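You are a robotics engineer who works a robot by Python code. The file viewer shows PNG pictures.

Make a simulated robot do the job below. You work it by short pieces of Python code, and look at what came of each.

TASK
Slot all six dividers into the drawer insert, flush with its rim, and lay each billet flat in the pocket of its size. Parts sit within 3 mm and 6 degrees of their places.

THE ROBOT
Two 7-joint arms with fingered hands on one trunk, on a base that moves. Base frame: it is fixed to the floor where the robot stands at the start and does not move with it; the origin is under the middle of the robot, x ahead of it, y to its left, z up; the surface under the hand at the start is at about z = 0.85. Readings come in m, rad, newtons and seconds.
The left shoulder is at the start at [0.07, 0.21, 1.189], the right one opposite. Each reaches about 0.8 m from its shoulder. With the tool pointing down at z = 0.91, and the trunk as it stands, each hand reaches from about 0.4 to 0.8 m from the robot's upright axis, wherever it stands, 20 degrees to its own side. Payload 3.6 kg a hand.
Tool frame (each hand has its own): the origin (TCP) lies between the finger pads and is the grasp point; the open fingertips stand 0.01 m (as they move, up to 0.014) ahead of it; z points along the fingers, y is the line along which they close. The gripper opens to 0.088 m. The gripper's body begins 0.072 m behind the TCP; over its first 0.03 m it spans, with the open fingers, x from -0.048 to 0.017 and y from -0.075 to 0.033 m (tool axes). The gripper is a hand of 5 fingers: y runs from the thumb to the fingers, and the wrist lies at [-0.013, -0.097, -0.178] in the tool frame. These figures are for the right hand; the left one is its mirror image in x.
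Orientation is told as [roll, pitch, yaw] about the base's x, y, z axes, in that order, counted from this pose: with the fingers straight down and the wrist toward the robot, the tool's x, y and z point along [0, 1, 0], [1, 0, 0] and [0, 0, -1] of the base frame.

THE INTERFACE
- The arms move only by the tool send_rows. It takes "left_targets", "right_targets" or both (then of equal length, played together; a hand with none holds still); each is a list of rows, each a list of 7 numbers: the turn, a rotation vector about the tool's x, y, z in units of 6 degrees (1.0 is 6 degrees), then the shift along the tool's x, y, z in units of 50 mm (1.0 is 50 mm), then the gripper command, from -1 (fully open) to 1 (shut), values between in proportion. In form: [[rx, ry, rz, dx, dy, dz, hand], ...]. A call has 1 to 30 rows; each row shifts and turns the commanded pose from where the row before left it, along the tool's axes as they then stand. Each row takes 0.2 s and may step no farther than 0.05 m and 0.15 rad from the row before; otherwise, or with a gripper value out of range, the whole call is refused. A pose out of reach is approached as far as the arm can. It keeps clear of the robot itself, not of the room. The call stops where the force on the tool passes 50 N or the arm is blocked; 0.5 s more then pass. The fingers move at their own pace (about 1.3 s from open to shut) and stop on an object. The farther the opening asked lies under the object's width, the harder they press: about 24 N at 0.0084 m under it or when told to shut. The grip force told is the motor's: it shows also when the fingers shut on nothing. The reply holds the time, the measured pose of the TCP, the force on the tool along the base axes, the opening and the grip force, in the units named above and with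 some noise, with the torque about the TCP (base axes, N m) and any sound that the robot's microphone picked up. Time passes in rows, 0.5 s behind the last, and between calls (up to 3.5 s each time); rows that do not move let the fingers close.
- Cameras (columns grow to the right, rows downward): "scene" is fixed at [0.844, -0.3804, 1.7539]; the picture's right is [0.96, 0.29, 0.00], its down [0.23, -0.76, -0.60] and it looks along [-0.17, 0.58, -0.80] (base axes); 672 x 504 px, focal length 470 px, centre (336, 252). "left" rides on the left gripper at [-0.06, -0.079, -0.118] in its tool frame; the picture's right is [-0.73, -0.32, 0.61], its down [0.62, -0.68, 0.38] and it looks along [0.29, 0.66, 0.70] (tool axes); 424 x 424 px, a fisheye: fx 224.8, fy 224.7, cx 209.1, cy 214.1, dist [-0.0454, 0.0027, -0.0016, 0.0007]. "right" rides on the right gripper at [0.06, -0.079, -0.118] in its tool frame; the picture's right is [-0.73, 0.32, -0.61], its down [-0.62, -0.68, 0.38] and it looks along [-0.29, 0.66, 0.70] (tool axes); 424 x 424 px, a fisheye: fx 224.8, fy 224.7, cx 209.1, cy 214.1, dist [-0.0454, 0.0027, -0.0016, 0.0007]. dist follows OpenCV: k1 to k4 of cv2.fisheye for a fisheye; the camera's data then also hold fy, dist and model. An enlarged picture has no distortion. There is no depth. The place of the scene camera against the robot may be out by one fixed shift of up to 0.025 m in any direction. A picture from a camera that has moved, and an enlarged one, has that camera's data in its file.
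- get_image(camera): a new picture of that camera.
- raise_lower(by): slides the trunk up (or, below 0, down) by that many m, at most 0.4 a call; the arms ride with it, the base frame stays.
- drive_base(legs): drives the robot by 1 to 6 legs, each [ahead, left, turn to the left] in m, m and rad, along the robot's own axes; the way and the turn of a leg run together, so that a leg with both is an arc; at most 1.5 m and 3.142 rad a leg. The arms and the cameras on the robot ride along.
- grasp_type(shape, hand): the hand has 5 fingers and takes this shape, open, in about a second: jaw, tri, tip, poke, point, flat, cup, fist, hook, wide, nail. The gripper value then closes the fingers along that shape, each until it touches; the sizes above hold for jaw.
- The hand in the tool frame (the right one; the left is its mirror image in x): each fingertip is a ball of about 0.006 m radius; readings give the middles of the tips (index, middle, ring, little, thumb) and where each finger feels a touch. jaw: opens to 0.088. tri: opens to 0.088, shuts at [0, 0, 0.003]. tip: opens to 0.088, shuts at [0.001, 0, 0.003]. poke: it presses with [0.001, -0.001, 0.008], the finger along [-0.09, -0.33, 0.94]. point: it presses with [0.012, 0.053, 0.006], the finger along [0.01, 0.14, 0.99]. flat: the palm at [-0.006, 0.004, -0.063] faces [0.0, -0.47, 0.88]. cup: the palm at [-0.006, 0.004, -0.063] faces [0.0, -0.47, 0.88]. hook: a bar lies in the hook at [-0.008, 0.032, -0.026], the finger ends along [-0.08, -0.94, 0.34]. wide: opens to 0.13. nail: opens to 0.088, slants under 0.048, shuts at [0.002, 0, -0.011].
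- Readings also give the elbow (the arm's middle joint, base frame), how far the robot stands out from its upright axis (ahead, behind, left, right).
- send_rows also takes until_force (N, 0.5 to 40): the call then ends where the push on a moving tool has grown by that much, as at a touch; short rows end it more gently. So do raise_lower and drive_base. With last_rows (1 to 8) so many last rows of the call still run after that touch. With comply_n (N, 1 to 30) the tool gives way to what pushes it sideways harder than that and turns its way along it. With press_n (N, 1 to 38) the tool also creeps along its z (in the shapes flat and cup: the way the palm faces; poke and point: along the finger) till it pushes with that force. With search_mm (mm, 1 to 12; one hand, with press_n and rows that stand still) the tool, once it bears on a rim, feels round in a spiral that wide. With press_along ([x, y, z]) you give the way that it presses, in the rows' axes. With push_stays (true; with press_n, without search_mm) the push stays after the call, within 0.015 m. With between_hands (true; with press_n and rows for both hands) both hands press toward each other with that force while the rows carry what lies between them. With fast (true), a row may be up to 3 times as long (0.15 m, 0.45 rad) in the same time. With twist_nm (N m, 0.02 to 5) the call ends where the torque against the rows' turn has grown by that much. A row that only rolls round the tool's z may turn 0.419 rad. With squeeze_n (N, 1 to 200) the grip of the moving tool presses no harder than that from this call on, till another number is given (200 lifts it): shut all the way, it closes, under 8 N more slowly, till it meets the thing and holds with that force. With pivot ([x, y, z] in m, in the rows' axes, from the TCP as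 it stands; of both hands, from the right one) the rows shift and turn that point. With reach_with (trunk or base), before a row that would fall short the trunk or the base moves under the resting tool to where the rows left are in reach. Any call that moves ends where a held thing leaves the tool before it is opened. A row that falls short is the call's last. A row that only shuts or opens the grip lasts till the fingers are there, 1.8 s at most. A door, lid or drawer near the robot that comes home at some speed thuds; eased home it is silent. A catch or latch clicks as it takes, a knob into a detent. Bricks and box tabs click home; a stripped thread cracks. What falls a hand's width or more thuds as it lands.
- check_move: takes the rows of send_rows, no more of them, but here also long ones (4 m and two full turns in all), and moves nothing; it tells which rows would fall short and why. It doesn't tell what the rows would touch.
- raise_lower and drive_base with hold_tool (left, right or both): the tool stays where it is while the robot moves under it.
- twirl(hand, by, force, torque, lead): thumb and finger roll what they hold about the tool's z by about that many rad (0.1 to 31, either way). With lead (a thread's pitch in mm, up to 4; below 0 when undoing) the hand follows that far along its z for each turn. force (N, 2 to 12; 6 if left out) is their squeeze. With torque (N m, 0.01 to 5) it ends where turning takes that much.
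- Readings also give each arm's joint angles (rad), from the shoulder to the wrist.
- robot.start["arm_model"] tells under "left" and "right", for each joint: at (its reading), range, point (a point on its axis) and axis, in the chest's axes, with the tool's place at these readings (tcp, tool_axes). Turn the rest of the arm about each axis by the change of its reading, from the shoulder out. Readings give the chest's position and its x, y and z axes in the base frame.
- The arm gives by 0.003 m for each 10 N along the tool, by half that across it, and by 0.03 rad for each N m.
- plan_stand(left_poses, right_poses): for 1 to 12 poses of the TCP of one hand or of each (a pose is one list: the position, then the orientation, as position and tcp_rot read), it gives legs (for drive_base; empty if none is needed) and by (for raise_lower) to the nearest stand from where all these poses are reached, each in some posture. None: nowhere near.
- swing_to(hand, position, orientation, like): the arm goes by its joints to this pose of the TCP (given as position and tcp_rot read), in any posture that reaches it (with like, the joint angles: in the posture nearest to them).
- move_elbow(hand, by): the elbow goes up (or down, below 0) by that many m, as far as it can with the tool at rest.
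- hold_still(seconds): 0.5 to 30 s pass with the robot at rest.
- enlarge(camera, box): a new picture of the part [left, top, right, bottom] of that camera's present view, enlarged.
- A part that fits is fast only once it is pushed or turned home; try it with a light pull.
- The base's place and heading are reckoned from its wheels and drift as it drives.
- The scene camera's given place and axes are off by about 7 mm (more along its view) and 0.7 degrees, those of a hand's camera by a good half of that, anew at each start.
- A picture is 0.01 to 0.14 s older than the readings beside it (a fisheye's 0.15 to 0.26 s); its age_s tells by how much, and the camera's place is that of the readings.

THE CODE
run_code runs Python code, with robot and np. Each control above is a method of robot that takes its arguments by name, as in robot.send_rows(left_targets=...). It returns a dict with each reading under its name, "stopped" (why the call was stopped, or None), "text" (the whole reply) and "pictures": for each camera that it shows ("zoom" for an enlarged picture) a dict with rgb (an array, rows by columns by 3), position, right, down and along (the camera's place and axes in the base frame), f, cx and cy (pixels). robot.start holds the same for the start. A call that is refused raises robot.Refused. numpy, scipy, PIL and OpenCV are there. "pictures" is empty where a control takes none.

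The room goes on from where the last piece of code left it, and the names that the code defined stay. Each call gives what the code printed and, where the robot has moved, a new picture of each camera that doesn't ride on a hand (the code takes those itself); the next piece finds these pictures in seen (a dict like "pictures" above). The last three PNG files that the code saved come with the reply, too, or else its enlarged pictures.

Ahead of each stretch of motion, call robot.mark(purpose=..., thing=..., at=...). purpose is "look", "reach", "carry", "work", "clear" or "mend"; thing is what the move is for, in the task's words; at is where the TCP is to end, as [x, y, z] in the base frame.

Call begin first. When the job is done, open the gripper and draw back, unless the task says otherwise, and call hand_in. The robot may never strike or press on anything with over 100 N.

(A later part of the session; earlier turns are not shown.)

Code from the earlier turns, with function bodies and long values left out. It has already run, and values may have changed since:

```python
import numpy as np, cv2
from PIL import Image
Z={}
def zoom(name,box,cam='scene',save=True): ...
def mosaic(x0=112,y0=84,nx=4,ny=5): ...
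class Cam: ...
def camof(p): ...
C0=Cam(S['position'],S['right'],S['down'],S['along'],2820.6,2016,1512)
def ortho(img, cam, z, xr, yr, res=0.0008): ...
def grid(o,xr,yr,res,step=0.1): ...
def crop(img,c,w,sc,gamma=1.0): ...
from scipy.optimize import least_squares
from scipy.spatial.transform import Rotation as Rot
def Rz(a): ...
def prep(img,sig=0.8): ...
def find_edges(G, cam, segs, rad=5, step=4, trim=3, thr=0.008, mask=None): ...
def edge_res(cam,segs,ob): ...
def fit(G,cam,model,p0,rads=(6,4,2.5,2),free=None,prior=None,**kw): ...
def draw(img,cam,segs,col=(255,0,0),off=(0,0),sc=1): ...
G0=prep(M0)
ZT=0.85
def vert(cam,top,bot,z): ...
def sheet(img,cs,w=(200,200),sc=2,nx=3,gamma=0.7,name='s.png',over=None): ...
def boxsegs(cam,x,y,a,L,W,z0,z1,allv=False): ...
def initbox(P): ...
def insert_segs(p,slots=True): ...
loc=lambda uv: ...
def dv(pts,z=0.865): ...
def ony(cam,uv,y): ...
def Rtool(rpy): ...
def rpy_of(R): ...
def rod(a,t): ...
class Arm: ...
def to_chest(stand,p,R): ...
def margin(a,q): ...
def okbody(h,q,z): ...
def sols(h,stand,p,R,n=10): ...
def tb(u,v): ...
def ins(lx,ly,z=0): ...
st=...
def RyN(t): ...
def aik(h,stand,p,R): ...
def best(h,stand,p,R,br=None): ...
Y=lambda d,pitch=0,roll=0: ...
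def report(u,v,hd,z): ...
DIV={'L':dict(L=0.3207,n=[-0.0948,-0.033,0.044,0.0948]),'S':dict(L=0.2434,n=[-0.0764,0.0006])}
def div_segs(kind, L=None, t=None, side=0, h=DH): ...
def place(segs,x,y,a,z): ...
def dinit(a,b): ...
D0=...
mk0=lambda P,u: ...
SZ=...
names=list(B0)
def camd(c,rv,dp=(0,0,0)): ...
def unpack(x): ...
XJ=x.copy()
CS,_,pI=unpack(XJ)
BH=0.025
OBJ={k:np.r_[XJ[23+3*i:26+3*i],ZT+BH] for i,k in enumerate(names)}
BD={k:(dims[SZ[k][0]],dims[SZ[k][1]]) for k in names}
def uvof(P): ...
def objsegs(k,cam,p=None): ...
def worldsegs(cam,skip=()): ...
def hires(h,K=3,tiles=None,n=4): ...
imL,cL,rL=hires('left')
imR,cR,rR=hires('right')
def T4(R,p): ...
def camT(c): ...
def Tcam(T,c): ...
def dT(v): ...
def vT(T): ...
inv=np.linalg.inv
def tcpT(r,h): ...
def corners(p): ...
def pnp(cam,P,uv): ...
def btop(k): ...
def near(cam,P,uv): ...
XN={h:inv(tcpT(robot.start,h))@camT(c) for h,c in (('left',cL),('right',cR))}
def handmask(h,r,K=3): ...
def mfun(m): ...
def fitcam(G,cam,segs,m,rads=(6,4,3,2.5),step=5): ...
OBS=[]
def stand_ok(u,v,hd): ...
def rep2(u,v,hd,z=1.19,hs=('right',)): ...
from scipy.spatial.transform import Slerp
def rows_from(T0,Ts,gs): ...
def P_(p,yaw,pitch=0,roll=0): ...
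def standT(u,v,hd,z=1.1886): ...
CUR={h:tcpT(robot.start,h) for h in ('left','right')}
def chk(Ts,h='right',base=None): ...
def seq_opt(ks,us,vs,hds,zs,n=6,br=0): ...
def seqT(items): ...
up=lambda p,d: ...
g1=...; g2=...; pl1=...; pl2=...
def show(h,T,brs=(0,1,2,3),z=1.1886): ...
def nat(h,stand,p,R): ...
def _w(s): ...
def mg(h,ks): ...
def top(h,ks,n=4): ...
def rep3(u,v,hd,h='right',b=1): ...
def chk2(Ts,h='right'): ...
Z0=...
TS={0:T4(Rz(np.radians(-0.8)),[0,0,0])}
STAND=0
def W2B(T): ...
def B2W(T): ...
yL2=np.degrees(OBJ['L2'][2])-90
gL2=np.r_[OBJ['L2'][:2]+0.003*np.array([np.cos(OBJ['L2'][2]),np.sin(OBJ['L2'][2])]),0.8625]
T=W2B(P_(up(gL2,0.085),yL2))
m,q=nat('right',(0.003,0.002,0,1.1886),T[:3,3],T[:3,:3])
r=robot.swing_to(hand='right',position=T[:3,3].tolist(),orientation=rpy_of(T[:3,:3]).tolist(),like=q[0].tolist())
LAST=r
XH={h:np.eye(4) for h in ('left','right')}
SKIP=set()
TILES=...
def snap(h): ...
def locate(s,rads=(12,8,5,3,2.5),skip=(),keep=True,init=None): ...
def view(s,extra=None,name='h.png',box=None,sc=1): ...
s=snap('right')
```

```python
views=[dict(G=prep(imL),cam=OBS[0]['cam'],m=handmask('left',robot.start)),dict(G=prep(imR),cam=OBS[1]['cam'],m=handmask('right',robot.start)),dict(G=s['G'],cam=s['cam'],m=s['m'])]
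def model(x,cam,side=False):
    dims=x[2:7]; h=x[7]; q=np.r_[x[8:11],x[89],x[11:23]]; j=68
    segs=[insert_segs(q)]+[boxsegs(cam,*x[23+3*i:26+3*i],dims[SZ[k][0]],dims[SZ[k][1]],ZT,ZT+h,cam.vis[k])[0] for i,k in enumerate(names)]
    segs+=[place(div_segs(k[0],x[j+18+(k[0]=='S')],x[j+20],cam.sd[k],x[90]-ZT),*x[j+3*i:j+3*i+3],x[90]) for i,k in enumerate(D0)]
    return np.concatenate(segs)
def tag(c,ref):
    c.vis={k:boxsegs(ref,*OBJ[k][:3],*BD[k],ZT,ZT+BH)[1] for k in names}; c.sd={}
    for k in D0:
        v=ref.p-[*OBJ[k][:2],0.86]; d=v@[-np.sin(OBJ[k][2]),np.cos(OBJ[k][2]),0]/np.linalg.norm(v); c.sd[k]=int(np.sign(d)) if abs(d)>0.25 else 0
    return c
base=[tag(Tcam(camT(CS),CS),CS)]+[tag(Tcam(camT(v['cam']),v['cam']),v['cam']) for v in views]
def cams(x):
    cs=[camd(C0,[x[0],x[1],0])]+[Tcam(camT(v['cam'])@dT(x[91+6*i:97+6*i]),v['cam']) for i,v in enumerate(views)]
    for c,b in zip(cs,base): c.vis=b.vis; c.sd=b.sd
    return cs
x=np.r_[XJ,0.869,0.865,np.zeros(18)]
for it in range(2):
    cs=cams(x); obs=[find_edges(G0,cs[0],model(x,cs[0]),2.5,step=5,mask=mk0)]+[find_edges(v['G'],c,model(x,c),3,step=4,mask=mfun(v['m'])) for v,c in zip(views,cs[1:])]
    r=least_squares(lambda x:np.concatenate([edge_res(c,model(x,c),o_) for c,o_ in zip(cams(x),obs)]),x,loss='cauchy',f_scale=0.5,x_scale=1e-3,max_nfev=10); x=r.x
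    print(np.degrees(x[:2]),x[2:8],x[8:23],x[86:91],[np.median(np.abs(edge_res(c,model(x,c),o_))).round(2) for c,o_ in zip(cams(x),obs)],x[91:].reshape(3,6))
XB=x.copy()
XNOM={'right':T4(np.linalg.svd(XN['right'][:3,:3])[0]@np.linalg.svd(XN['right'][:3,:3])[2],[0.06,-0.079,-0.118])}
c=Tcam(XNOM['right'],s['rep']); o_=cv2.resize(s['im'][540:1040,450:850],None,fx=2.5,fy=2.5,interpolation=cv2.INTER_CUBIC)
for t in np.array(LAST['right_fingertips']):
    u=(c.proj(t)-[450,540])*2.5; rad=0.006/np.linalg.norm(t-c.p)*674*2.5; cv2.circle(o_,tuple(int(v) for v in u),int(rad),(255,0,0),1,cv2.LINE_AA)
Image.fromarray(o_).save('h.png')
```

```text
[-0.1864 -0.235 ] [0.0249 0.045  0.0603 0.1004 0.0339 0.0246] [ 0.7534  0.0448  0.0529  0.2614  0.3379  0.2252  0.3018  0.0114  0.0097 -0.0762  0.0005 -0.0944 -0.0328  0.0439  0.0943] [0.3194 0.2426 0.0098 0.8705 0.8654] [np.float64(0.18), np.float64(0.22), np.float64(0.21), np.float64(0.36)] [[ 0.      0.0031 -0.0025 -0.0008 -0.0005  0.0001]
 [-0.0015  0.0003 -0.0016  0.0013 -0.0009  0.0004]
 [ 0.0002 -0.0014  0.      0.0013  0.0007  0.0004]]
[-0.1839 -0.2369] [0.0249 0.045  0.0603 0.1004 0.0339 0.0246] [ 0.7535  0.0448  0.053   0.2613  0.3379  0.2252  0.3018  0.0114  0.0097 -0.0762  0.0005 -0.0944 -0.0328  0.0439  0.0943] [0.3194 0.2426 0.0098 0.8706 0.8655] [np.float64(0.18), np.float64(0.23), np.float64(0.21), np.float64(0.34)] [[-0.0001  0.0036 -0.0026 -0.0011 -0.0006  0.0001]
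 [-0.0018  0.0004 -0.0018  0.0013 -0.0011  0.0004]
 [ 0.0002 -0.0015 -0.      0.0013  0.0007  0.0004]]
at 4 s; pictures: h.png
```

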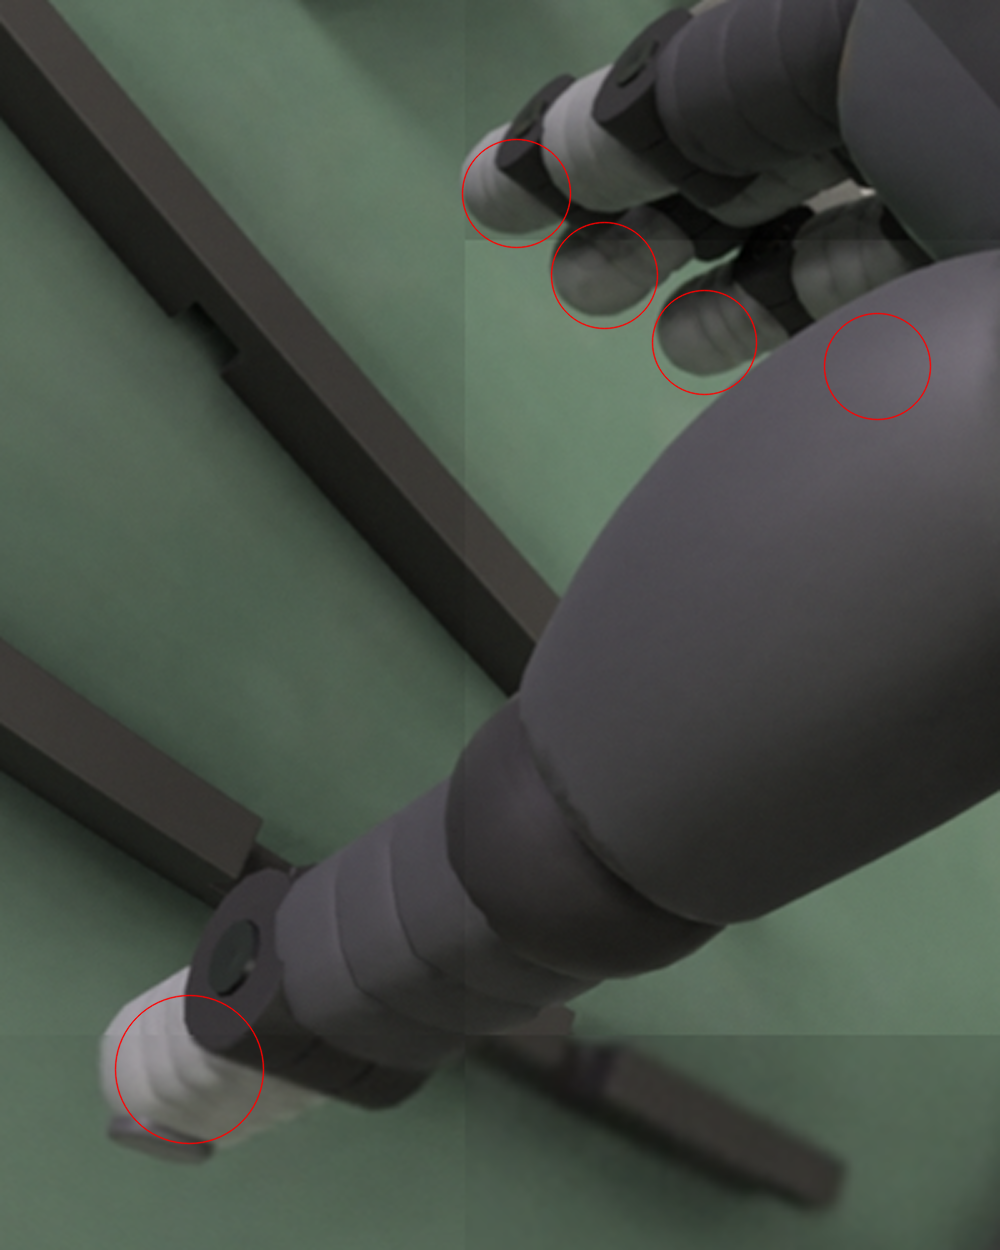

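```python
cs=cams(XB); CS=cs[0]
for o_,c in zip(OBS,cs[1:]): o_['cam']=c
s['cam']=cs[3]
x=XB; pI=np.r_[x[8:11],x[89],x[11:23]]; RIM=x[89]; dims=x[2:7]; BH=0.0247; DT=0.0098; DH=0.0155; NW=0.0115; FLOOR=RIM-DH
SXs=pI[10:12]; SY=pI[12:16]; DIV['L']['L']=x[86]; DIV['S']['L']=x[87]; DIV['L']['n']=list(SY); DIV['S']['n']=list(SXs)
OBJ={k:np.r_[x[23+3*i:26+3*i],ZT+BH] for i,k in enumerate(names)}; OBJ.update({k:np.r_[x[68+3*i:71+3*i],ZT+DH] for i,k in enumerate(D0)})
BD={k:(dims[SZ[k][0]],dims[SZ[k][1]]) for k in names}
ex=np.r_[-pI[6]/2-DT/2,SXs,pI[6]/2+DT/2]; ey=np.r_[-pI[7]/2-DT/2,SY,pI[7]/2+DT/2]
CX=(ex[1:]+ex[:-1])/2; CY=(ey[1:]+ey[:-1])/2; print(CX,CY,np.diff(ex)-DT,np.diff(ey)-DT)
def objsegs(k,cam,p=None):
    p=OBJ[k] if p is None else p
    if k in BD: return boxsegs(cam,*p[:3],*BD[k],p[3]-BH,p[3],None if False else ([False]*4 if k in PLACED else False))[0]
    v=cam.p-[*p[:2],p[3]]; d=v@[-np.sin(p[2]),np.cos(p[2]),0]/np.linalg.norm(v)
    return place(div_segs(k[0],side=int(np.sign(d)) if abs(d)>0.25 and k not in PLACED else 0,h=DH),*p)
PLACED=set()
TIPOBS={'right':(np.array(LAST['right_fingertips'])[[0,1,2,4]],np.array([(515,180),(604,262),(708,324),(175,1070)])/2.5+[450,540])}
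XC={'right':XNOM['right'].copy()}; XNOM['left']=T4(np.diag([-1,1,1.])@XNOM['right'][:3,:3]@np.diag([-1,1,1.]),[-0.06,-0.079,-0.118]); XC['left']=XNOM['left'].copy()
SC=1.0
def calib(use='tcp',verbose=True,apply=True):
    global SC
    ids=sorted(set(o['stand'] for o in OBS)); piv=np.array([0.75,0.05,0.86])
    def un(v):
        X={'right':XNOM['right']@dT(v[:6]),'left':XNOM['left']@dT(v[6:12])}
        Ts={k:T4(np.eye(3),piv)@dT(np.r_[v[12:14],v[16+3*i],v[17+3*i:19+3*i],v[14]])@T4(np.eye(3),-piv) for i,k in enumerate(ids)}
        return X,Ts,v[15]
    def res(v):
        X,Ts,sc=un(v); out=[]
        for o in OBS:
            A=Ts[o['stand']]@(o['tcp'] if use=='tcp' else o['rep']@inv(XNOM[o['h']]))
            B=camT(o['cam']).copy(); B[:3,3]=piv+(B[:3,3]-piv)*(1+sc); B=B@inv(X[o['h']])
            out.append(np.r_[Rot.from_matrix(B[:3,:3]@A[:3,:3].T).as_rotvec(),B[:3,3]-A[:3,3]])
        return np.array(out)
    def f(v):
        X,Ts,sc=un(v); out=[(res(v)/np.r_[[0.003]*3,[0.001]*3]).ravel(),v[:12]/np.tile([0.005]*3+[0.003]*3,2),v[12:14]/0.003,[v[14]/0.01,sc/0.012]]
        for h,(P,uv) in TIPOBS.items(): out.append(((Tcam(X[h],cR).proj(P)-uv)/3.0).ravel())
        return np.concatenate(out)
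    r=least_squares(f,np.zeros(16+3*len(ids)),x_scale=1e-3,loss='soft_l1',f_scale=2); X,Ts,sc=un(r.x); e=res(r.x)
    if verbose:
        print(use,'cost',round(r.cost,1),'Xr',np.degrees(r.x[:3]).round(2),(r.x[3:6]*1e3).round(1),'tilt',np.degrees(r.x[12:14]).round(2),'z',round(r.x[14]*1e3,1),'scale',round(sc,4),'stands',[(round(np.degrees(r.x[16+3*i]),2),*(r.x[17+3*i:19+3*i]*1e3).round(1).tolist()) for i in range(len(ids))][-3:])
        print(np.c_[np.degrees(e[:,:3]),e[:,3:]*1e3].round(2)[-verbose*6:])
    if apply:
        XC.update(X); TS.update(Ts); SC=1+sc
    return r
calib('rep',apply=False); calib('tcp')
def tcpW(s): return camT(s['cam'])@inv(XC[s['h']])
def pr_(T,n=''): print(n,T[:3,3].round(4),np.degrees(rpy_of(T[:3,:3])).round(2))
pr_(tcpW(s),'tcp by camera'); pr_(B2W(s['tcp']),'by reading'); pr_(B2W(CUR['right']),'cmd'); print(OBJ['L2'],np.degrees(OBJ['L2'][2])-90)
```

```text
[-0.0969 -0.0379  0.059 ] [-0.1251 -0.0636  0.0055  0.0691  0.1251] [0.0315 0.0669 0.1072] [0.0516 0.0518 0.0669 0.0406 0.0517]
rep cost 4.8 Xr [-0.1  -0.14 -0.1 ] [0.7 1.3 3.1] tilt [-0.05  0.05] z 2.2 scale -0.0078 stands [(np.float64(-0.78), 7.1, 9.7)]
[[-0.15 -0.02 -0.02 -0.01 -0.33  0.2 ]
 [ 0.04  0.03 -0.03  0.23 -0.4  -0.07]
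 [-0.04  0.    0.06 -0.22  0.78 -0.11]]
tcp cost 4.4 Xr [-0.12 -0.2  -0.03] [0.9 1.2 3. ] tilt [-0.1   0.05] z 3.0 scale -0.0007 stands [(np.float64(-0.69), 4.6, 11.9)]
[[-0.13 -0.02 -0.05 -0.07 -0.22  0.34]
 [ 0.02  0.   -0.07  0.02  0.23  0.01]
 [-0.02  0.06  0.09  0.05 -0.02 -0.32]]
tcp by camera [0.3913 0.1489 0.9458] [-0.17  0.1  28.78]
by reading [0.3915 0.1488 0.946 ] [-0.18  0.03 28.7 ]
cmd [0.3928 0.1489 0.9466] [-0.06  0.09 28.7 ]
[0.396  0.1413 2.0704 0.8655] 28.62782658239722
at 4 s; pictures: none, as the robot has not moved
```

```python
GRIP={'left':-1.0,'right':-1.0}
def gw(w): return float(np.clip(1-2*w/0.088,-1,1))
def plan(T0,wps,vmax=0.035,wmax=0.13,blend=0.03,acc=0.014,nmin=1):
    Ts=[T0]+list(wps); P=np.array([T[:3,3] for T in Ts]); Rs=Rot.from_matrix([T[:3,:3] for T in Ts])
    k=vmax/wmax
    L=np.array([max(np.linalg.norm(P[i+1]-P[i]),k*(Rs[i].inv()*Rs[i+1]).magnitude(),1e-5) for i in range(len(Ts)-1)]); S=np.r_[0,np.cumsum(L)]
    sl=Slerp(S,Rs); tot=S[-1]
    n=max(nmin,1)
    while True:
        v=np.minimum(vmax,acc*np.minimum(np.arange(n)+0.6,np.arange(n)[::-1]+0.5))
        if v.sum()>=tot: break
        n+=1
    ss=np.cumsum(v)/v.sum()*tot; ss[-1]=tot; out=[]
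    for s_ in ss:
        b=min(blend,s_,tot-s_); q=np.clip(s_+np.linspace(-b,b,15),0,tot)
        p=np.array([np.interp(q,S,P[:,j]).mean() for j in range(3)]); R=sl(q).mean().as_matrix()
        out.append(T4(R,p))
    return out
def send(h,Ts,gs,**kw):
    global LAST
    rows=rows_from(CUR[h],Ts,gs); done=0
    for i in range(0,len(rows),30):
        r=robot.send_rows(**{h+'_targets':rows[i:i+30]},**kw); LAST=r
        if r['stopped']:
            print('STOPPED:',r['stopped']); CUR[h]=tcpT(r,h); GRIP[h]=gs[-1]; return r
    CUR[h]=Ts[-1]; GRIP[h]=gs[-1]; return r
def move(h,wps,g=None,world=True,gspan=(0,0.7),hold=0,kw={},dry=False,**pk):
    if world: wps=[W2B(T) for T in wps]
    Ts=plan(CUR[h],wps,**pk); g0=GRIP[h]; g=g0 if g is None else g; n=len(Ts)
    gs=[g0+(g-g0)*float(np.clip(((i+1)/n-gspan[0])/(gspan[1]-gspan[0]),0,1)) for i in range(n)]
    Ts+= [Ts[-1]]*hold; gs+=[g]*hold
    if dry: print(len(Ts),chk2(Ts[::max(1,len(Ts)//28+1)]+[Ts[-1]],h)); return
    r=send(h,Ts,gs,**kw); st(r,h); return r
def st(r=None,h='right'):
    r=r or LAST; T=B2W(tcpT(r,h)); D=tcpT(r,h)@inv(CUR[h]); e=r[h+'_position']-CUR[h][:3,3]
    print(f"t={r['clock']} W",T[:3,3].round(4),np.degrees(rpy_of(T[:3,:3])).round(2),'err',(e*1e3).round(1),np.degrees(vT(D)[:3]).round(2),'F',r[h+'_force'],'M',r[h+'_wrist_torque'],'open',r[h+'_opening'],r[h+'_finger_force'],'q',np.round(r[h+'_joint angles'],2))
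    known=('clock','left_','right_','trunk','robot x','stands','chest')
    for l in r['text'].split('\n'):
        if not l.startswith(known) or 'touch' in l: print('   ',l)
yL2=np.degrees(OBJ['L2'][2])-90
gL2=np.r_[OBJ['L2'][:2]+0.003*np.array([np.cos(OBJ['L2'][2]),np.sin(OBJ['L2'][2])]),ZT+0.0125]
r=move('right',[P_(up(gL2,0.02),yL2)],g=gw(0.03),gspan=(0,0.5),vmax=0.012,acc=0.006); print(r['right_fingertips'])
s=snap('right'); locate(s); view(s); pr_(tcpW(s),'cam'); print(gL2,yL2)
```

```text
t=6.5 W [0.3957 0.1454 0.8834] [-0.18  0.03 28.7 ] err [1.2 1.5 0.9] [-0.17 -0.06  0.07] F [0.5, 0.0, 0.0] M [0.0, -0.01, -0.02] open 0.0305 0.1 q [ 1.63 -0.01 -2.06  1.92  0.73 -1.12  1.77]
    right joints allow a turn about the tool's z of: [1.047, -1.047]
[[0.0042, 0.0199, 0.0032], [-0.009, 0.0212, 0.0026], [-0.0233, 0.0209, -0.0004], [-0.036, 0.0244, -0.0104], [0.0005, -0.021, 0.0019]]
locate right err 0.49 n 1471 dpos mm [-0.1 -2.9 -1.7] drot deg [-0.13  0.04 -0.08]
cam [0.3931 0.1442 0.8835] [-0.21  0.11 28.8 ]
[0.3946 0.1439 0.8625] 28.62782658239722
at 6 s; pictures: scene, h.png
```

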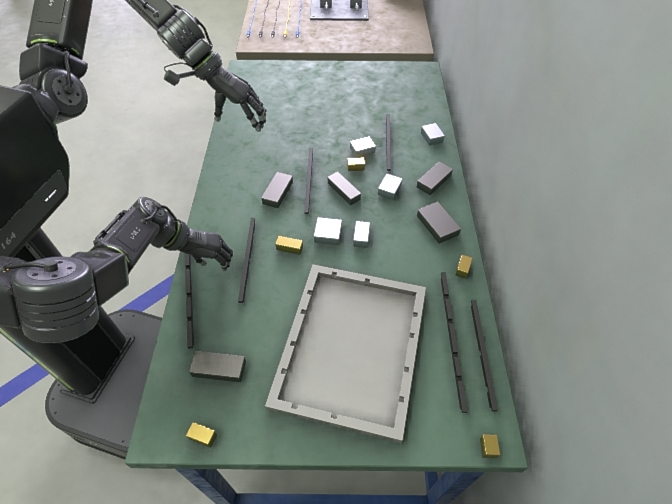

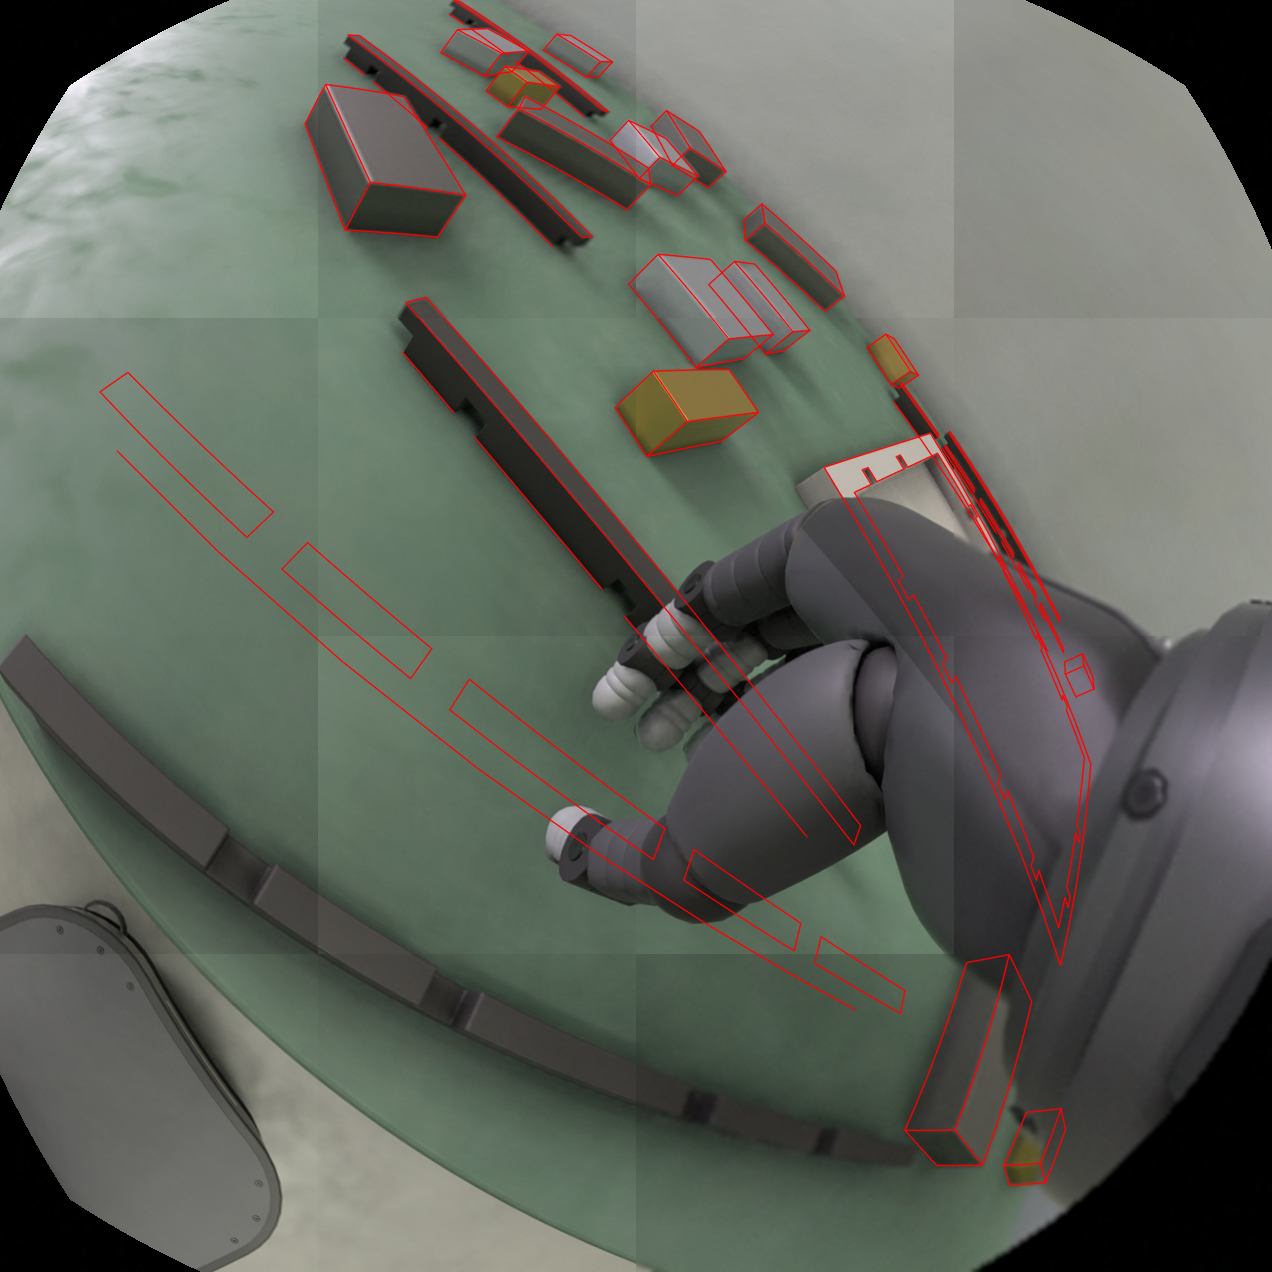

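```python
print(LAST['text'])
zoom('a',[140,200,300,360]); zoom('b',[150,230,250,305])
Image.fromarray(robot.get_image(camera='left')['pictures']['left']['rgb']).resize((848,848),Image.LANCZOS).save('h.png')
```

```text
clock: 6.5
left_position: [0.3792, 0.367, 1.0845]
left_tcp_rot: [-0.004, 0.003, 0.001]
left_force: [-0.2, -0.2, -0.4]
left_wrist_torque: [0.03, 0.04, 0.02]
left_opening: 0.088
left_finger_force: 0.1
left_shape: jaw
left_fingertips: [[-0.0051, 0.0489, 0.002], [0.0088, 0.0496, 0.0032], [0.0223, 0.0505, 0.0], [0.0363, 0.0476, -0.0161], [0.0003, -0.0501, 0.0007]]
left_joint angles: [0.469, 2.199, -0.508, 2.37, 1.599, -0.658, 0.672]
left_elbow: [0.0147, 0.467, 1.3516]
right_position: [0.3901, 0.1291, 0.8803]
right_tcp_rot: [-0.002, -0.001, 0.513]
right_force: [0.5, 0.0, 0.0]
right_wrist_torque: [0.0, -0.01, -0.02]
right_opening: 0.0305
right_finger_force: 0.1
right_shape: jaw
right_fingertips: [[0.0042, 0.0199, 0.0032], [-0.009, 0.0212, 0.0026], [-0.0233, 0.0209, -0.0004], [-0.036, 0.0244, -0.0104], [0.0005, -0.021, 0.0019]]
right_joint angles: [1.634, -0.009, -2.056, 1.925, 0.726, -1.117, 1.77]
right_elbow: [0.376, -0.1846, 1.1948]
right joints allow a turn about the tool's z of: [1.047, -1.047]
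trunk travel left (down, up): [-0.725, 0.215]
robot x, y, heading: [0.0012, -0.0009, -0.001]
stands out: [0.447, 0.267, 0.545, 0.272]
chest position: [0.0024, 0.0017, 1.19]
chest axes: [[1.0, 0.0, -0.0019], [0.0, 1.0, -0.0017], [0.0019, 0.0017, 1.0]]
at 6 s; pictures: a.png, b.png, h.png
```

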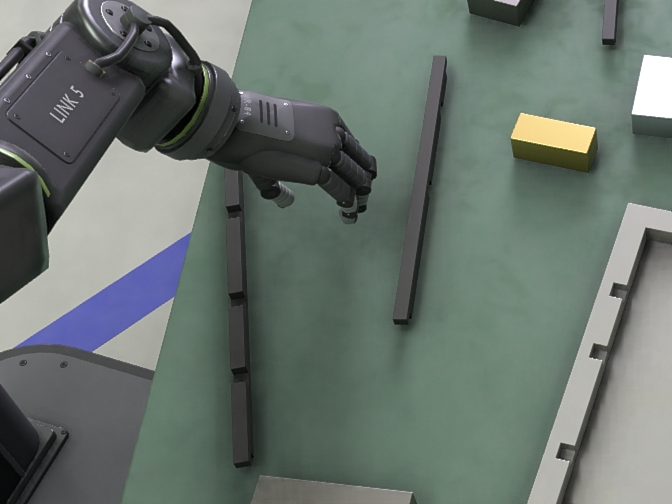

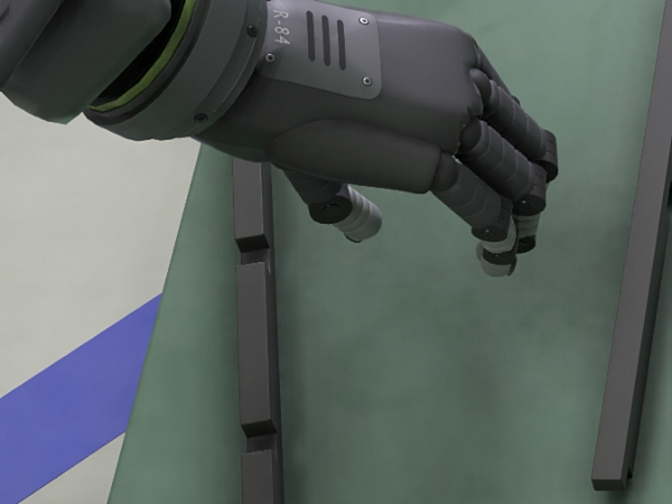

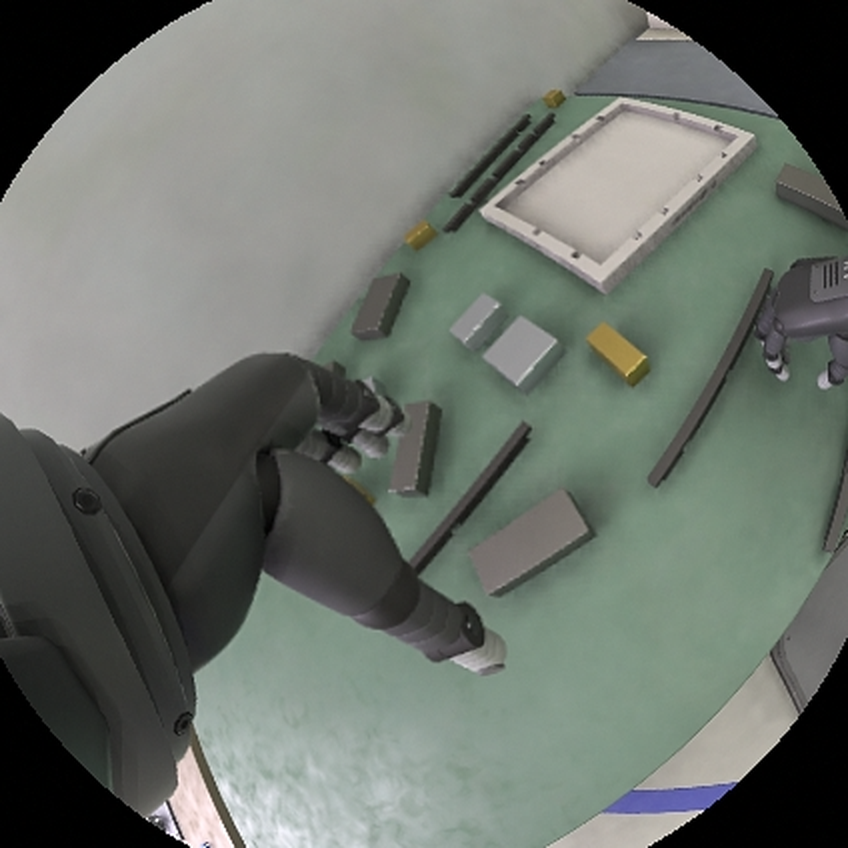

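```python
def scene_mosaic(P,mg=8):
    # sharp picture round the world points P
    uv=CS.proj(np.asarray(P).reshape(-1,3))/6; l,t=np.floor(uv.min(0)-mg).astype(int); r_,b=np.ceil(uv.max(0)+mg).astype(int)
    M=np.zeros((3024,4032,3),np.uint8); m=np.ones((3024,4032),np.uint8)
    for y in range(t,b,84):
        for x in range(l,r_,112):
            x=int(np.clip(x,0,560)); y_=int(np.clip(y,0,420))
            M[y_*6:y_*6+504,x*6:x*6+672]=robot.enlarge(camera='scene',box=[x,y_,x+112,y_+84])['pictures']['zoom']['rgb']; m[y_*6:y_*6+504,x*6:x*6+672]=1; m[y_*6+3:y_*6+501,x*6+3:x*6+669]=0
    G=np.zeros((3,3024,4032),np.float32); y0,y1,x0,x1=max(0,t*6),min(3024,b*6),max(0,l*6),min(4032,r_*6); G[:,y0:y1,x0:x1]=prep(M[y0:y1,x0:x1])
    return dict(im=M,G=G,m=m,cam=CS,box=(x0,y0,x1,y1),segs=np.zeros((0,2,3)))
def fitobj(views,fn,p0,free=None,rads=(8,5,3,2.5),reg=5,step=3):
    p=np.array(p0,float); free=np.arange(len(p)) if free is None else np.array(free)
    for rad in rads:
        fs=[fn(p,v['cam']) for v in views]
        obs=[find_edges(v['G'],v['cam'],f_(p),rad,step=step,mask=mfun(v['m'])) for v,f_ in zip(views,fs)]; pb=p.copy()
        def f(x):
            q=pb.copy(); q[free]=x
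            return np.concatenate([edge_res(v['cam'],f_(q),o_) for v,f_,o_ in zip(views,fs,obs)]+[(x-pb[free])*reg])
        p[free]=least_squares(f,p[free],loss='cauchy',f_scale=0.6 if rad<4 else 1.5,x_scale=1e-3).x
    es=[edge_res(v['cam'],f_(p),o_) for v,f_,o_ in zip(views,fs,obs)]
    return p,[(round(float(np.median(np.abs(e))),2) if len(e) else None,len(e)) for e in es]
def T6(p): return T4(Rz(p[2])@Rot.from_euler('xy',p[4:6] if len(p)>4 else [0,0]).as_matrix(),[p[0],p[1],p[3]])
def app(T,s_): return s_@T[:3,:3].T+T[:3,3]
def ofn(k):
    def fn(p,cam):
        loc=app(inv(T6(p[:4])),objsegs(k,cam,p[:4])); return lambda q: app(T6(q),loc)
    return fn
OBS.pop(); locate(s,skip=['L2'])
ca=camof(Z['a']); e0=CS.onz(C0.proj(ca.onz(np.array([[243,460],[235,215]],float),0.865)),0.8655); dd=(e0[1]-e0[0])[:2]; dd/=np.linalg.norm(dd)
p=np.r_[dinit(e0[0,:2],e0[0,:2]+dd*0.3194),0.8655]; print(p)
sm=scene_mosaic(objsegs('L2',CS,p)); sm['m'][:1490]=1
p1,e=fitobj([sm],ofn('L2'),p,[0,1,2]); print(p1,e)
p2,e=fitobj([s],ofn('L2'),p1,[0,1,2]); print(p2,e)
p3,e=fitobj([s,sm],ofn('L2'),p1); print(p3,e, 'shift',p3-OBJ['L2'])
OBJ['L2']=np.r_[p1[:3],0.8655]; OBS.pop(); locate(s); view(s)
calib('rep',apply=False); calib('tcp'); pr_(tcpW(s),'cam')
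```

```text
locate right err 0.49 n 1467 dpos mm [-0.1 -2.9 -1.7] drot deg [-0.13  0.04 -0.08]
[0.3604 0.0815 2.076  0.8655]
[0.3596 0.0797 2.0767 0.8655] [(0.16, 353)]
[0.3597 0.0795 2.078  0.8655] [(0.29, 513)]
[0.3596 0.0795 2.0777 0.8656] [(0.26, 513), (0.22, 351)] shift [-0.0364 -0.0618  0.0073  0.0001]
locate right err 0.48 n 1774 dpos mm [-0.  -2.6 -1.9] drot deg [-0.14  0.04 -0.12]
rep cost 5.8 Xr [-0.12 -0.08 -0.08] [0.5 1.2 3. ] tilt [-0.06  0.06] z 2.0 scale -0.0082 stands [(np.float64(-0.75), 6.9, 9.4)]
[[-0.15 -0.02 -0.02  0.01 -0.31  0.21]
 [ 0.09  0.05 -0.    0.46 -0.21 -0.18]
 [-0.01  0.03  0.09  0.21  1.1  -0.14]
 [-0.07 -0.1  -0.07 -0.71 -0.46  0.14]]
tcp cost 6.2 Xr [-0.12 -0.17 -0.  ] [0.8 1.2 2.8] tilt [-0.13  0.1 ] z 2.2 scale -0.0021 stands [(np.float64(-0.64), 4.6, 11.7)]
[[-0.13 -0.02 -0.06 -0.01 -0.2   0.35]
 [ 0.04 -0.02 -0.1   0.28  0.43 -0.12]
 [-0.01  0.04  0.06  0.93  0.4  -0.26]
 [-0.05  0.02  0.04 -1.34 -0.64  0.05]]
cam [0.3933 0.1444 0.8833] [-0.21  0.13 28.8 ]
at 6 s; pictures: h.png
```

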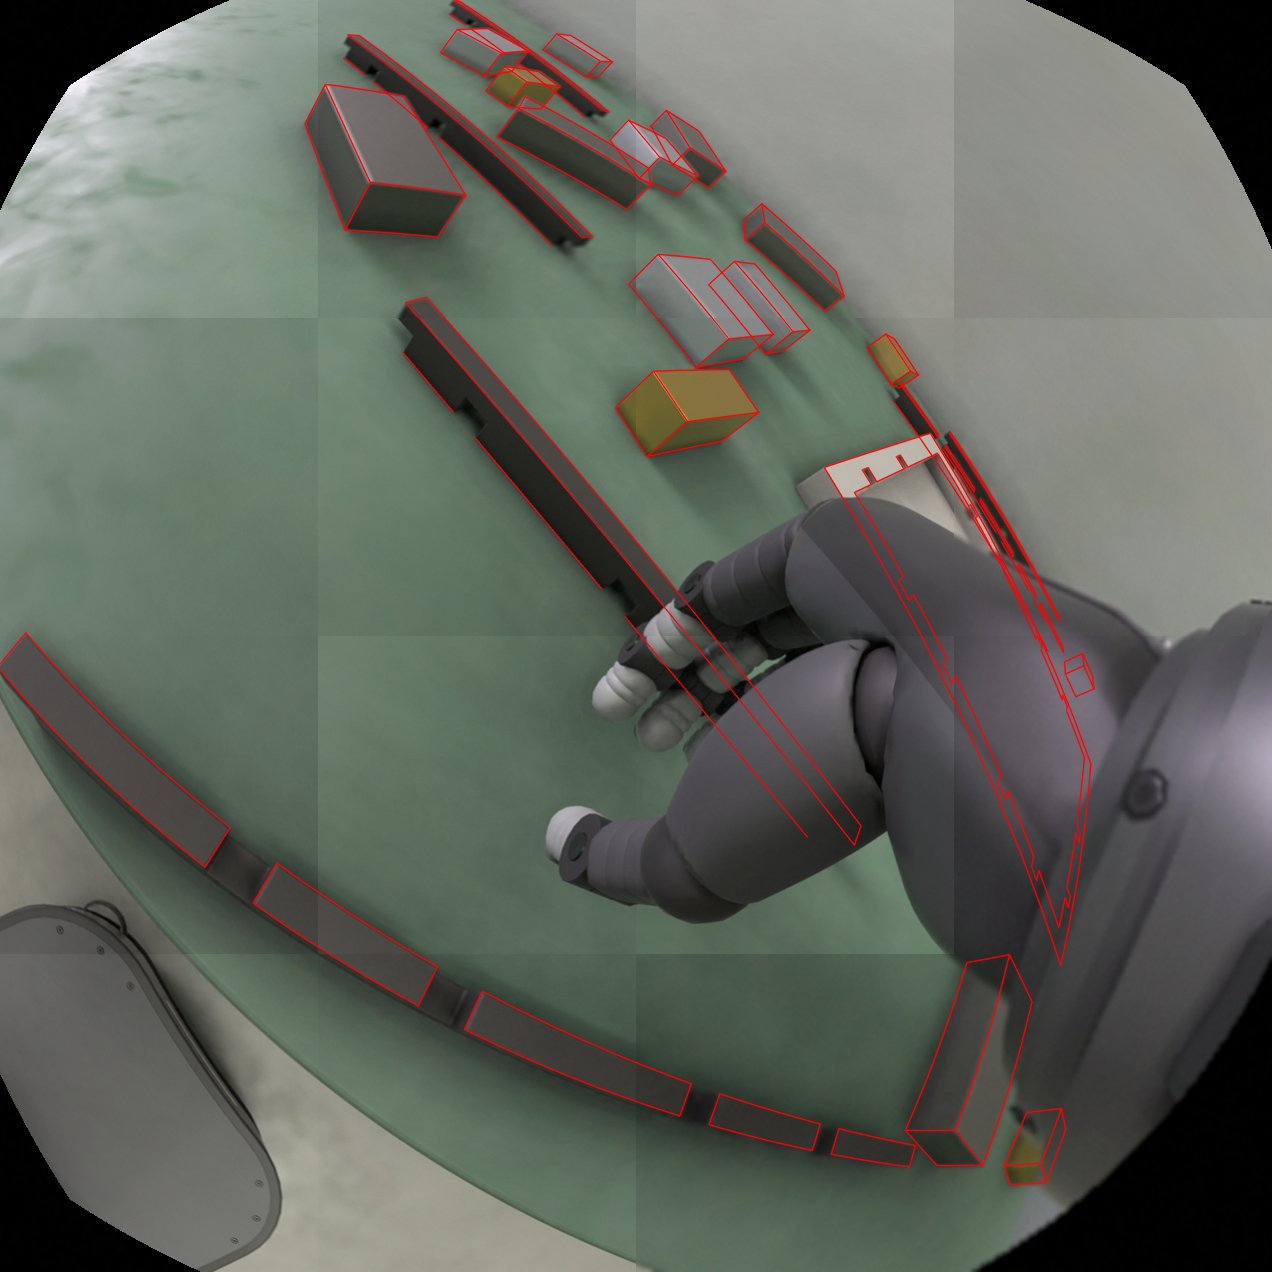

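```python
def gpose(k,along=0.0,flip=False,h_=0.0125,yaw=None):
    p=OBJ[k]; pos=np.r_[p[:2]+along*np.array([np.cos(p[2]),np.sin(p[2])]),ZT+h_]
    return P_(pos,np.degrees(p[2])+(90 if flip else -90) if yaw is None else yaw)
def UP(T,d): T=T.copy(); T[2,3]+=d; return T
G_=gpose('L2',0.003); mid=UP(G_,0.03); mid[:3,3]=(mid[:3,3]+B2W(CUR['right'])[:3,3])/2+[0,0,0.005]
t=chk2([W2B(mid),W2B(UP(G_,0.017)),W2B(G_),W2B(UP(G_,0.05))]); print(t)
if t.startswith('every'):
    robot.mark(purpose='reach',thing='near long divider',at=W2B(G_)[:3,3].tolist())
    move('right',[mid,UP(G_,0.026),UP(G_,0.016)],vmax=0.02,acc=0.009,blend=0.012)
    s=snap('right'); locate(s); view(s); pr_(tcpW(s),'cam'); pr_(G_,'goal')
```

```text
every row is in reach
t=8.4 W [0.3583 0.0824 0.879 ] [-0.18  0.15 28.76] err [0.1 0.1 0.5] [-0.23  0.04 -0.23] F [-0.2, 0.2, -0.1] M [0.0, -0.01, -0.02] open 0.0308 0.1 q [ 1.63  0.14 -2.12  2.18  0.58 -1.21  1.88]
    right joints allow a turn about the tool's z of: [1.396, -2.793]
locate right err 0.4 n 1873 dpos mm [ 0.1 -2.3 -1.3] drot deg [-0.1  -0.04 -0.02]
cam [0.3566 0.0826 0.8791] [-0.15  0.08 28.8 ]
goal [0.3581 0.0823 0.8625] [ 0.    0.   28.98]
at 8 s; pictures: scene, h.png
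```

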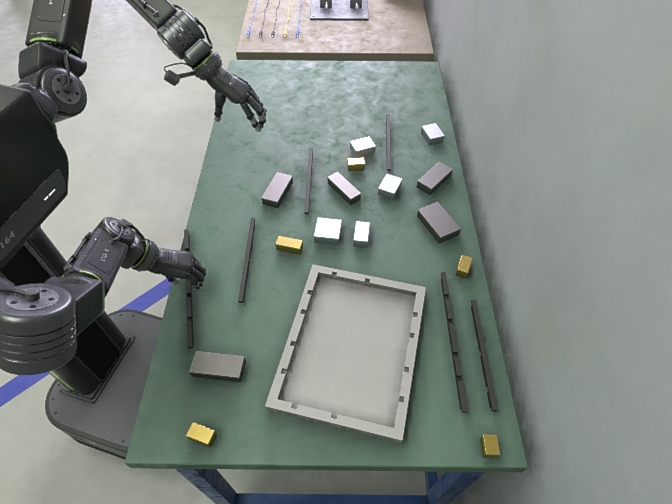

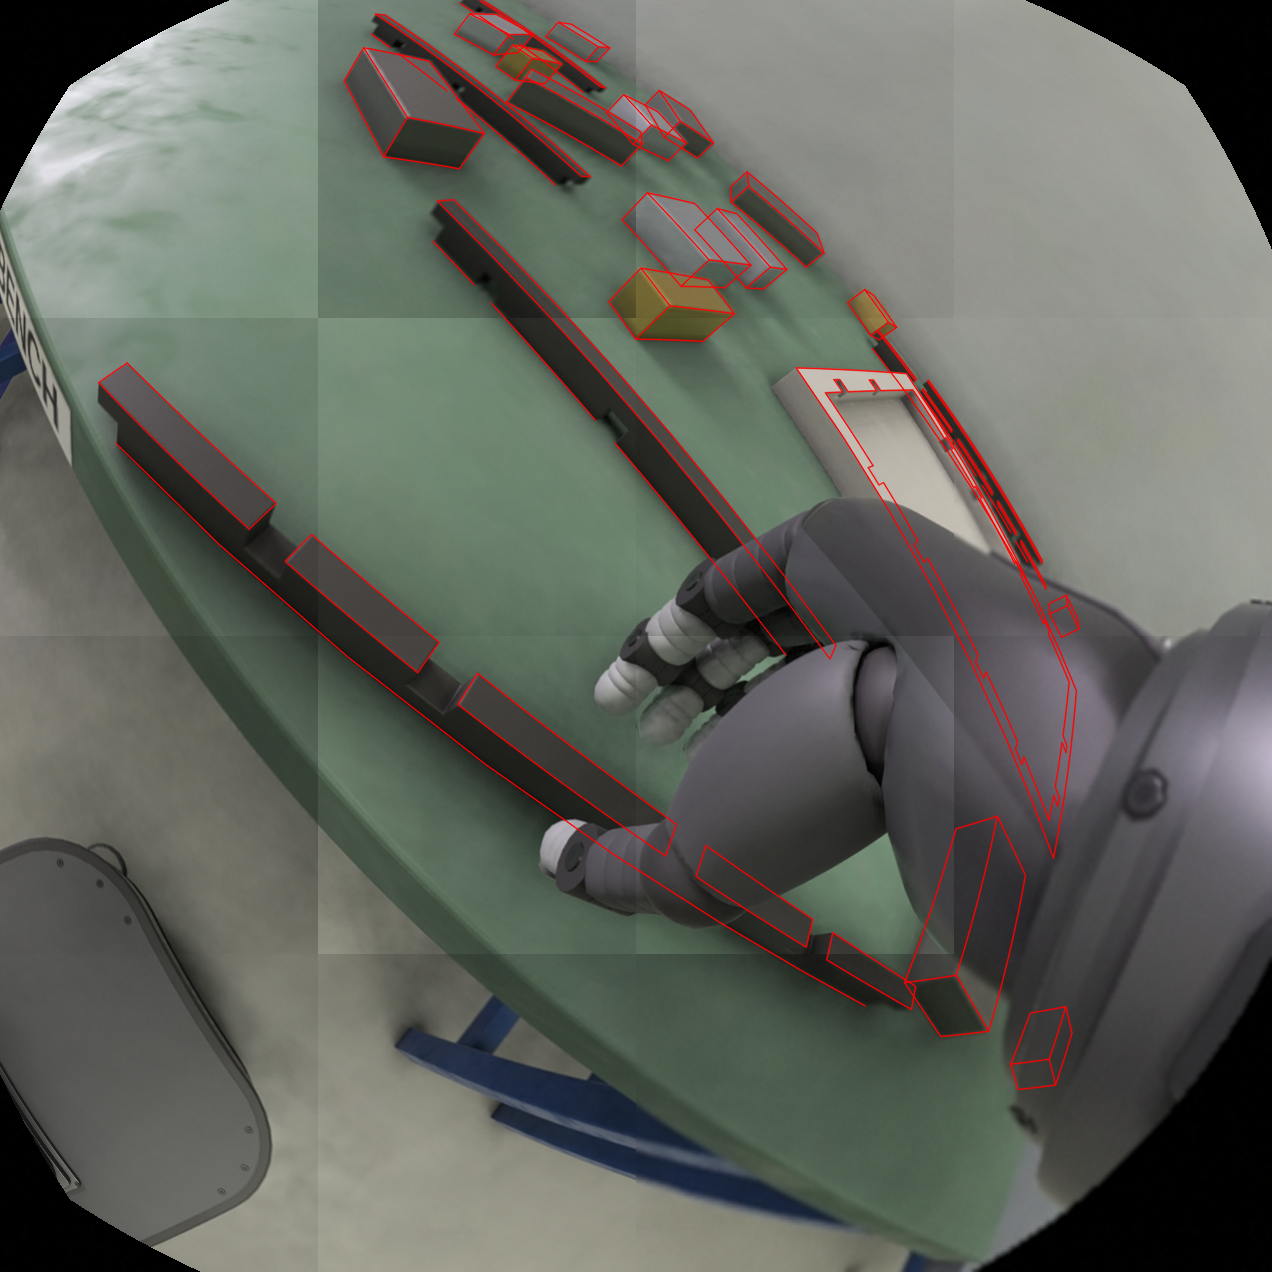

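```python
print('leg foot',uvof(s['cam'].onz(np.array([[397,1047.],[412,1028],[492,1115]]),0.0)), 'base',inv(TS[0])[:3]@np.r_[s['cam'].onz(np.array([200,1000.]),0.27),1])
def corr(s,Tw,k=1.0):
    # base-frame command that brings the camera-measured TCP to Tw
    A=tcpW(s); C=B2W(CUR[s['h']]); T=np.eye(4)
    T[:3,3]=Tw[:3,3]+k*(C[:3,3]-A[:3,3]); T[:3,:3]=Rot.from_rotvec(k*Rot.from_matrix(C[:3,:3]@A[:3,:3].T).as_rotvec()).as_matrix()@Tw[:3,:3]
    return T
def grip(h,g,n=1,**kw):
    r=send(h,[CUR[h]]*n,[g]*n,**kw); st(r,h); print('   tips',r[h+'_fingertips']); return r
Tg=corr(s,G_)
move('right',[Tg],vmax=0.007,acc=0.005)
grip('right',1.0)
s=snap('right'); locate(s,skip=['L2']); pr_(tcpW(s),'cam')
p,e=fitobj([s],ofn('L2'),np.r_[OBJ['L2'],0,0]); print(p,e); view(s,ofn('L2')(p,s['cam'])(p))
```

```text
leg foot [[ 0.0432  0.0629]
 [ 0.0839  0.0637]
 [ 0.046  -0.134 ]] base [0.2285 0.0011 0.2668]
t=9.8 W [0.3585 0.0822 0.862 ] [ 0.28  0.09 29.39] err [-1.3  0.1  0. ] [0.03 0.21 0.22] F [-0.9, 0.1, 1.7] M [0.02, -0.01, -0.01] open 0.0308 0.1 q [ 1.59  0.14 -2.15  2.15  0.53 -1.18  1.88]
    right_touch: [[0.0083, 0.0204, 0.0103], -, -, -, -]
    right joints allow a turn about the tool's z of: [1.396, -3.491]
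t=10.7 W [0.3589 0.0821 0.8621] [ 0.34 -0.14 29.27] err [-0.9 -0.   0.1] [0.19 0.04 0.1 ] F [0.0, -0.6, 2.5] M [-0.03, 0.0, -0.01] open 0.0147 0.0 q [ 1.59  0.14 -2.15  2.15  0.53 -1.18  1.88]
    right_touch: [[0.0073, 0.0093, 0.0079], -, -, -, [0.0029, -0.0167, 0.0101]]
    right joints allow a turn about the tool's z of: [1.396, -3.491]
   tips [[0.0049, 0.0098, 0.0029], [-0.0088, 0.0111, 0.0021], [-0.0229, 0.0097, -0.0006], [-0.0359, 0.0123, -0.0113], [-0.0002, -0.0148, 0.0022]]
locate right err 0.52 n 1427 dpos mm [-0.4 -1.  -2.7] drot deg [-0.09  0.13 -0.09]
cam [0.3578 0.0813 0.8617] [ 0.33 -0.03 29.28]
[ 0.3586  0.0788  2.0844  0.866  -0.0021 -0.0062] [(0.16, 710)]
at 11 s; pictures: scene, h.png
```

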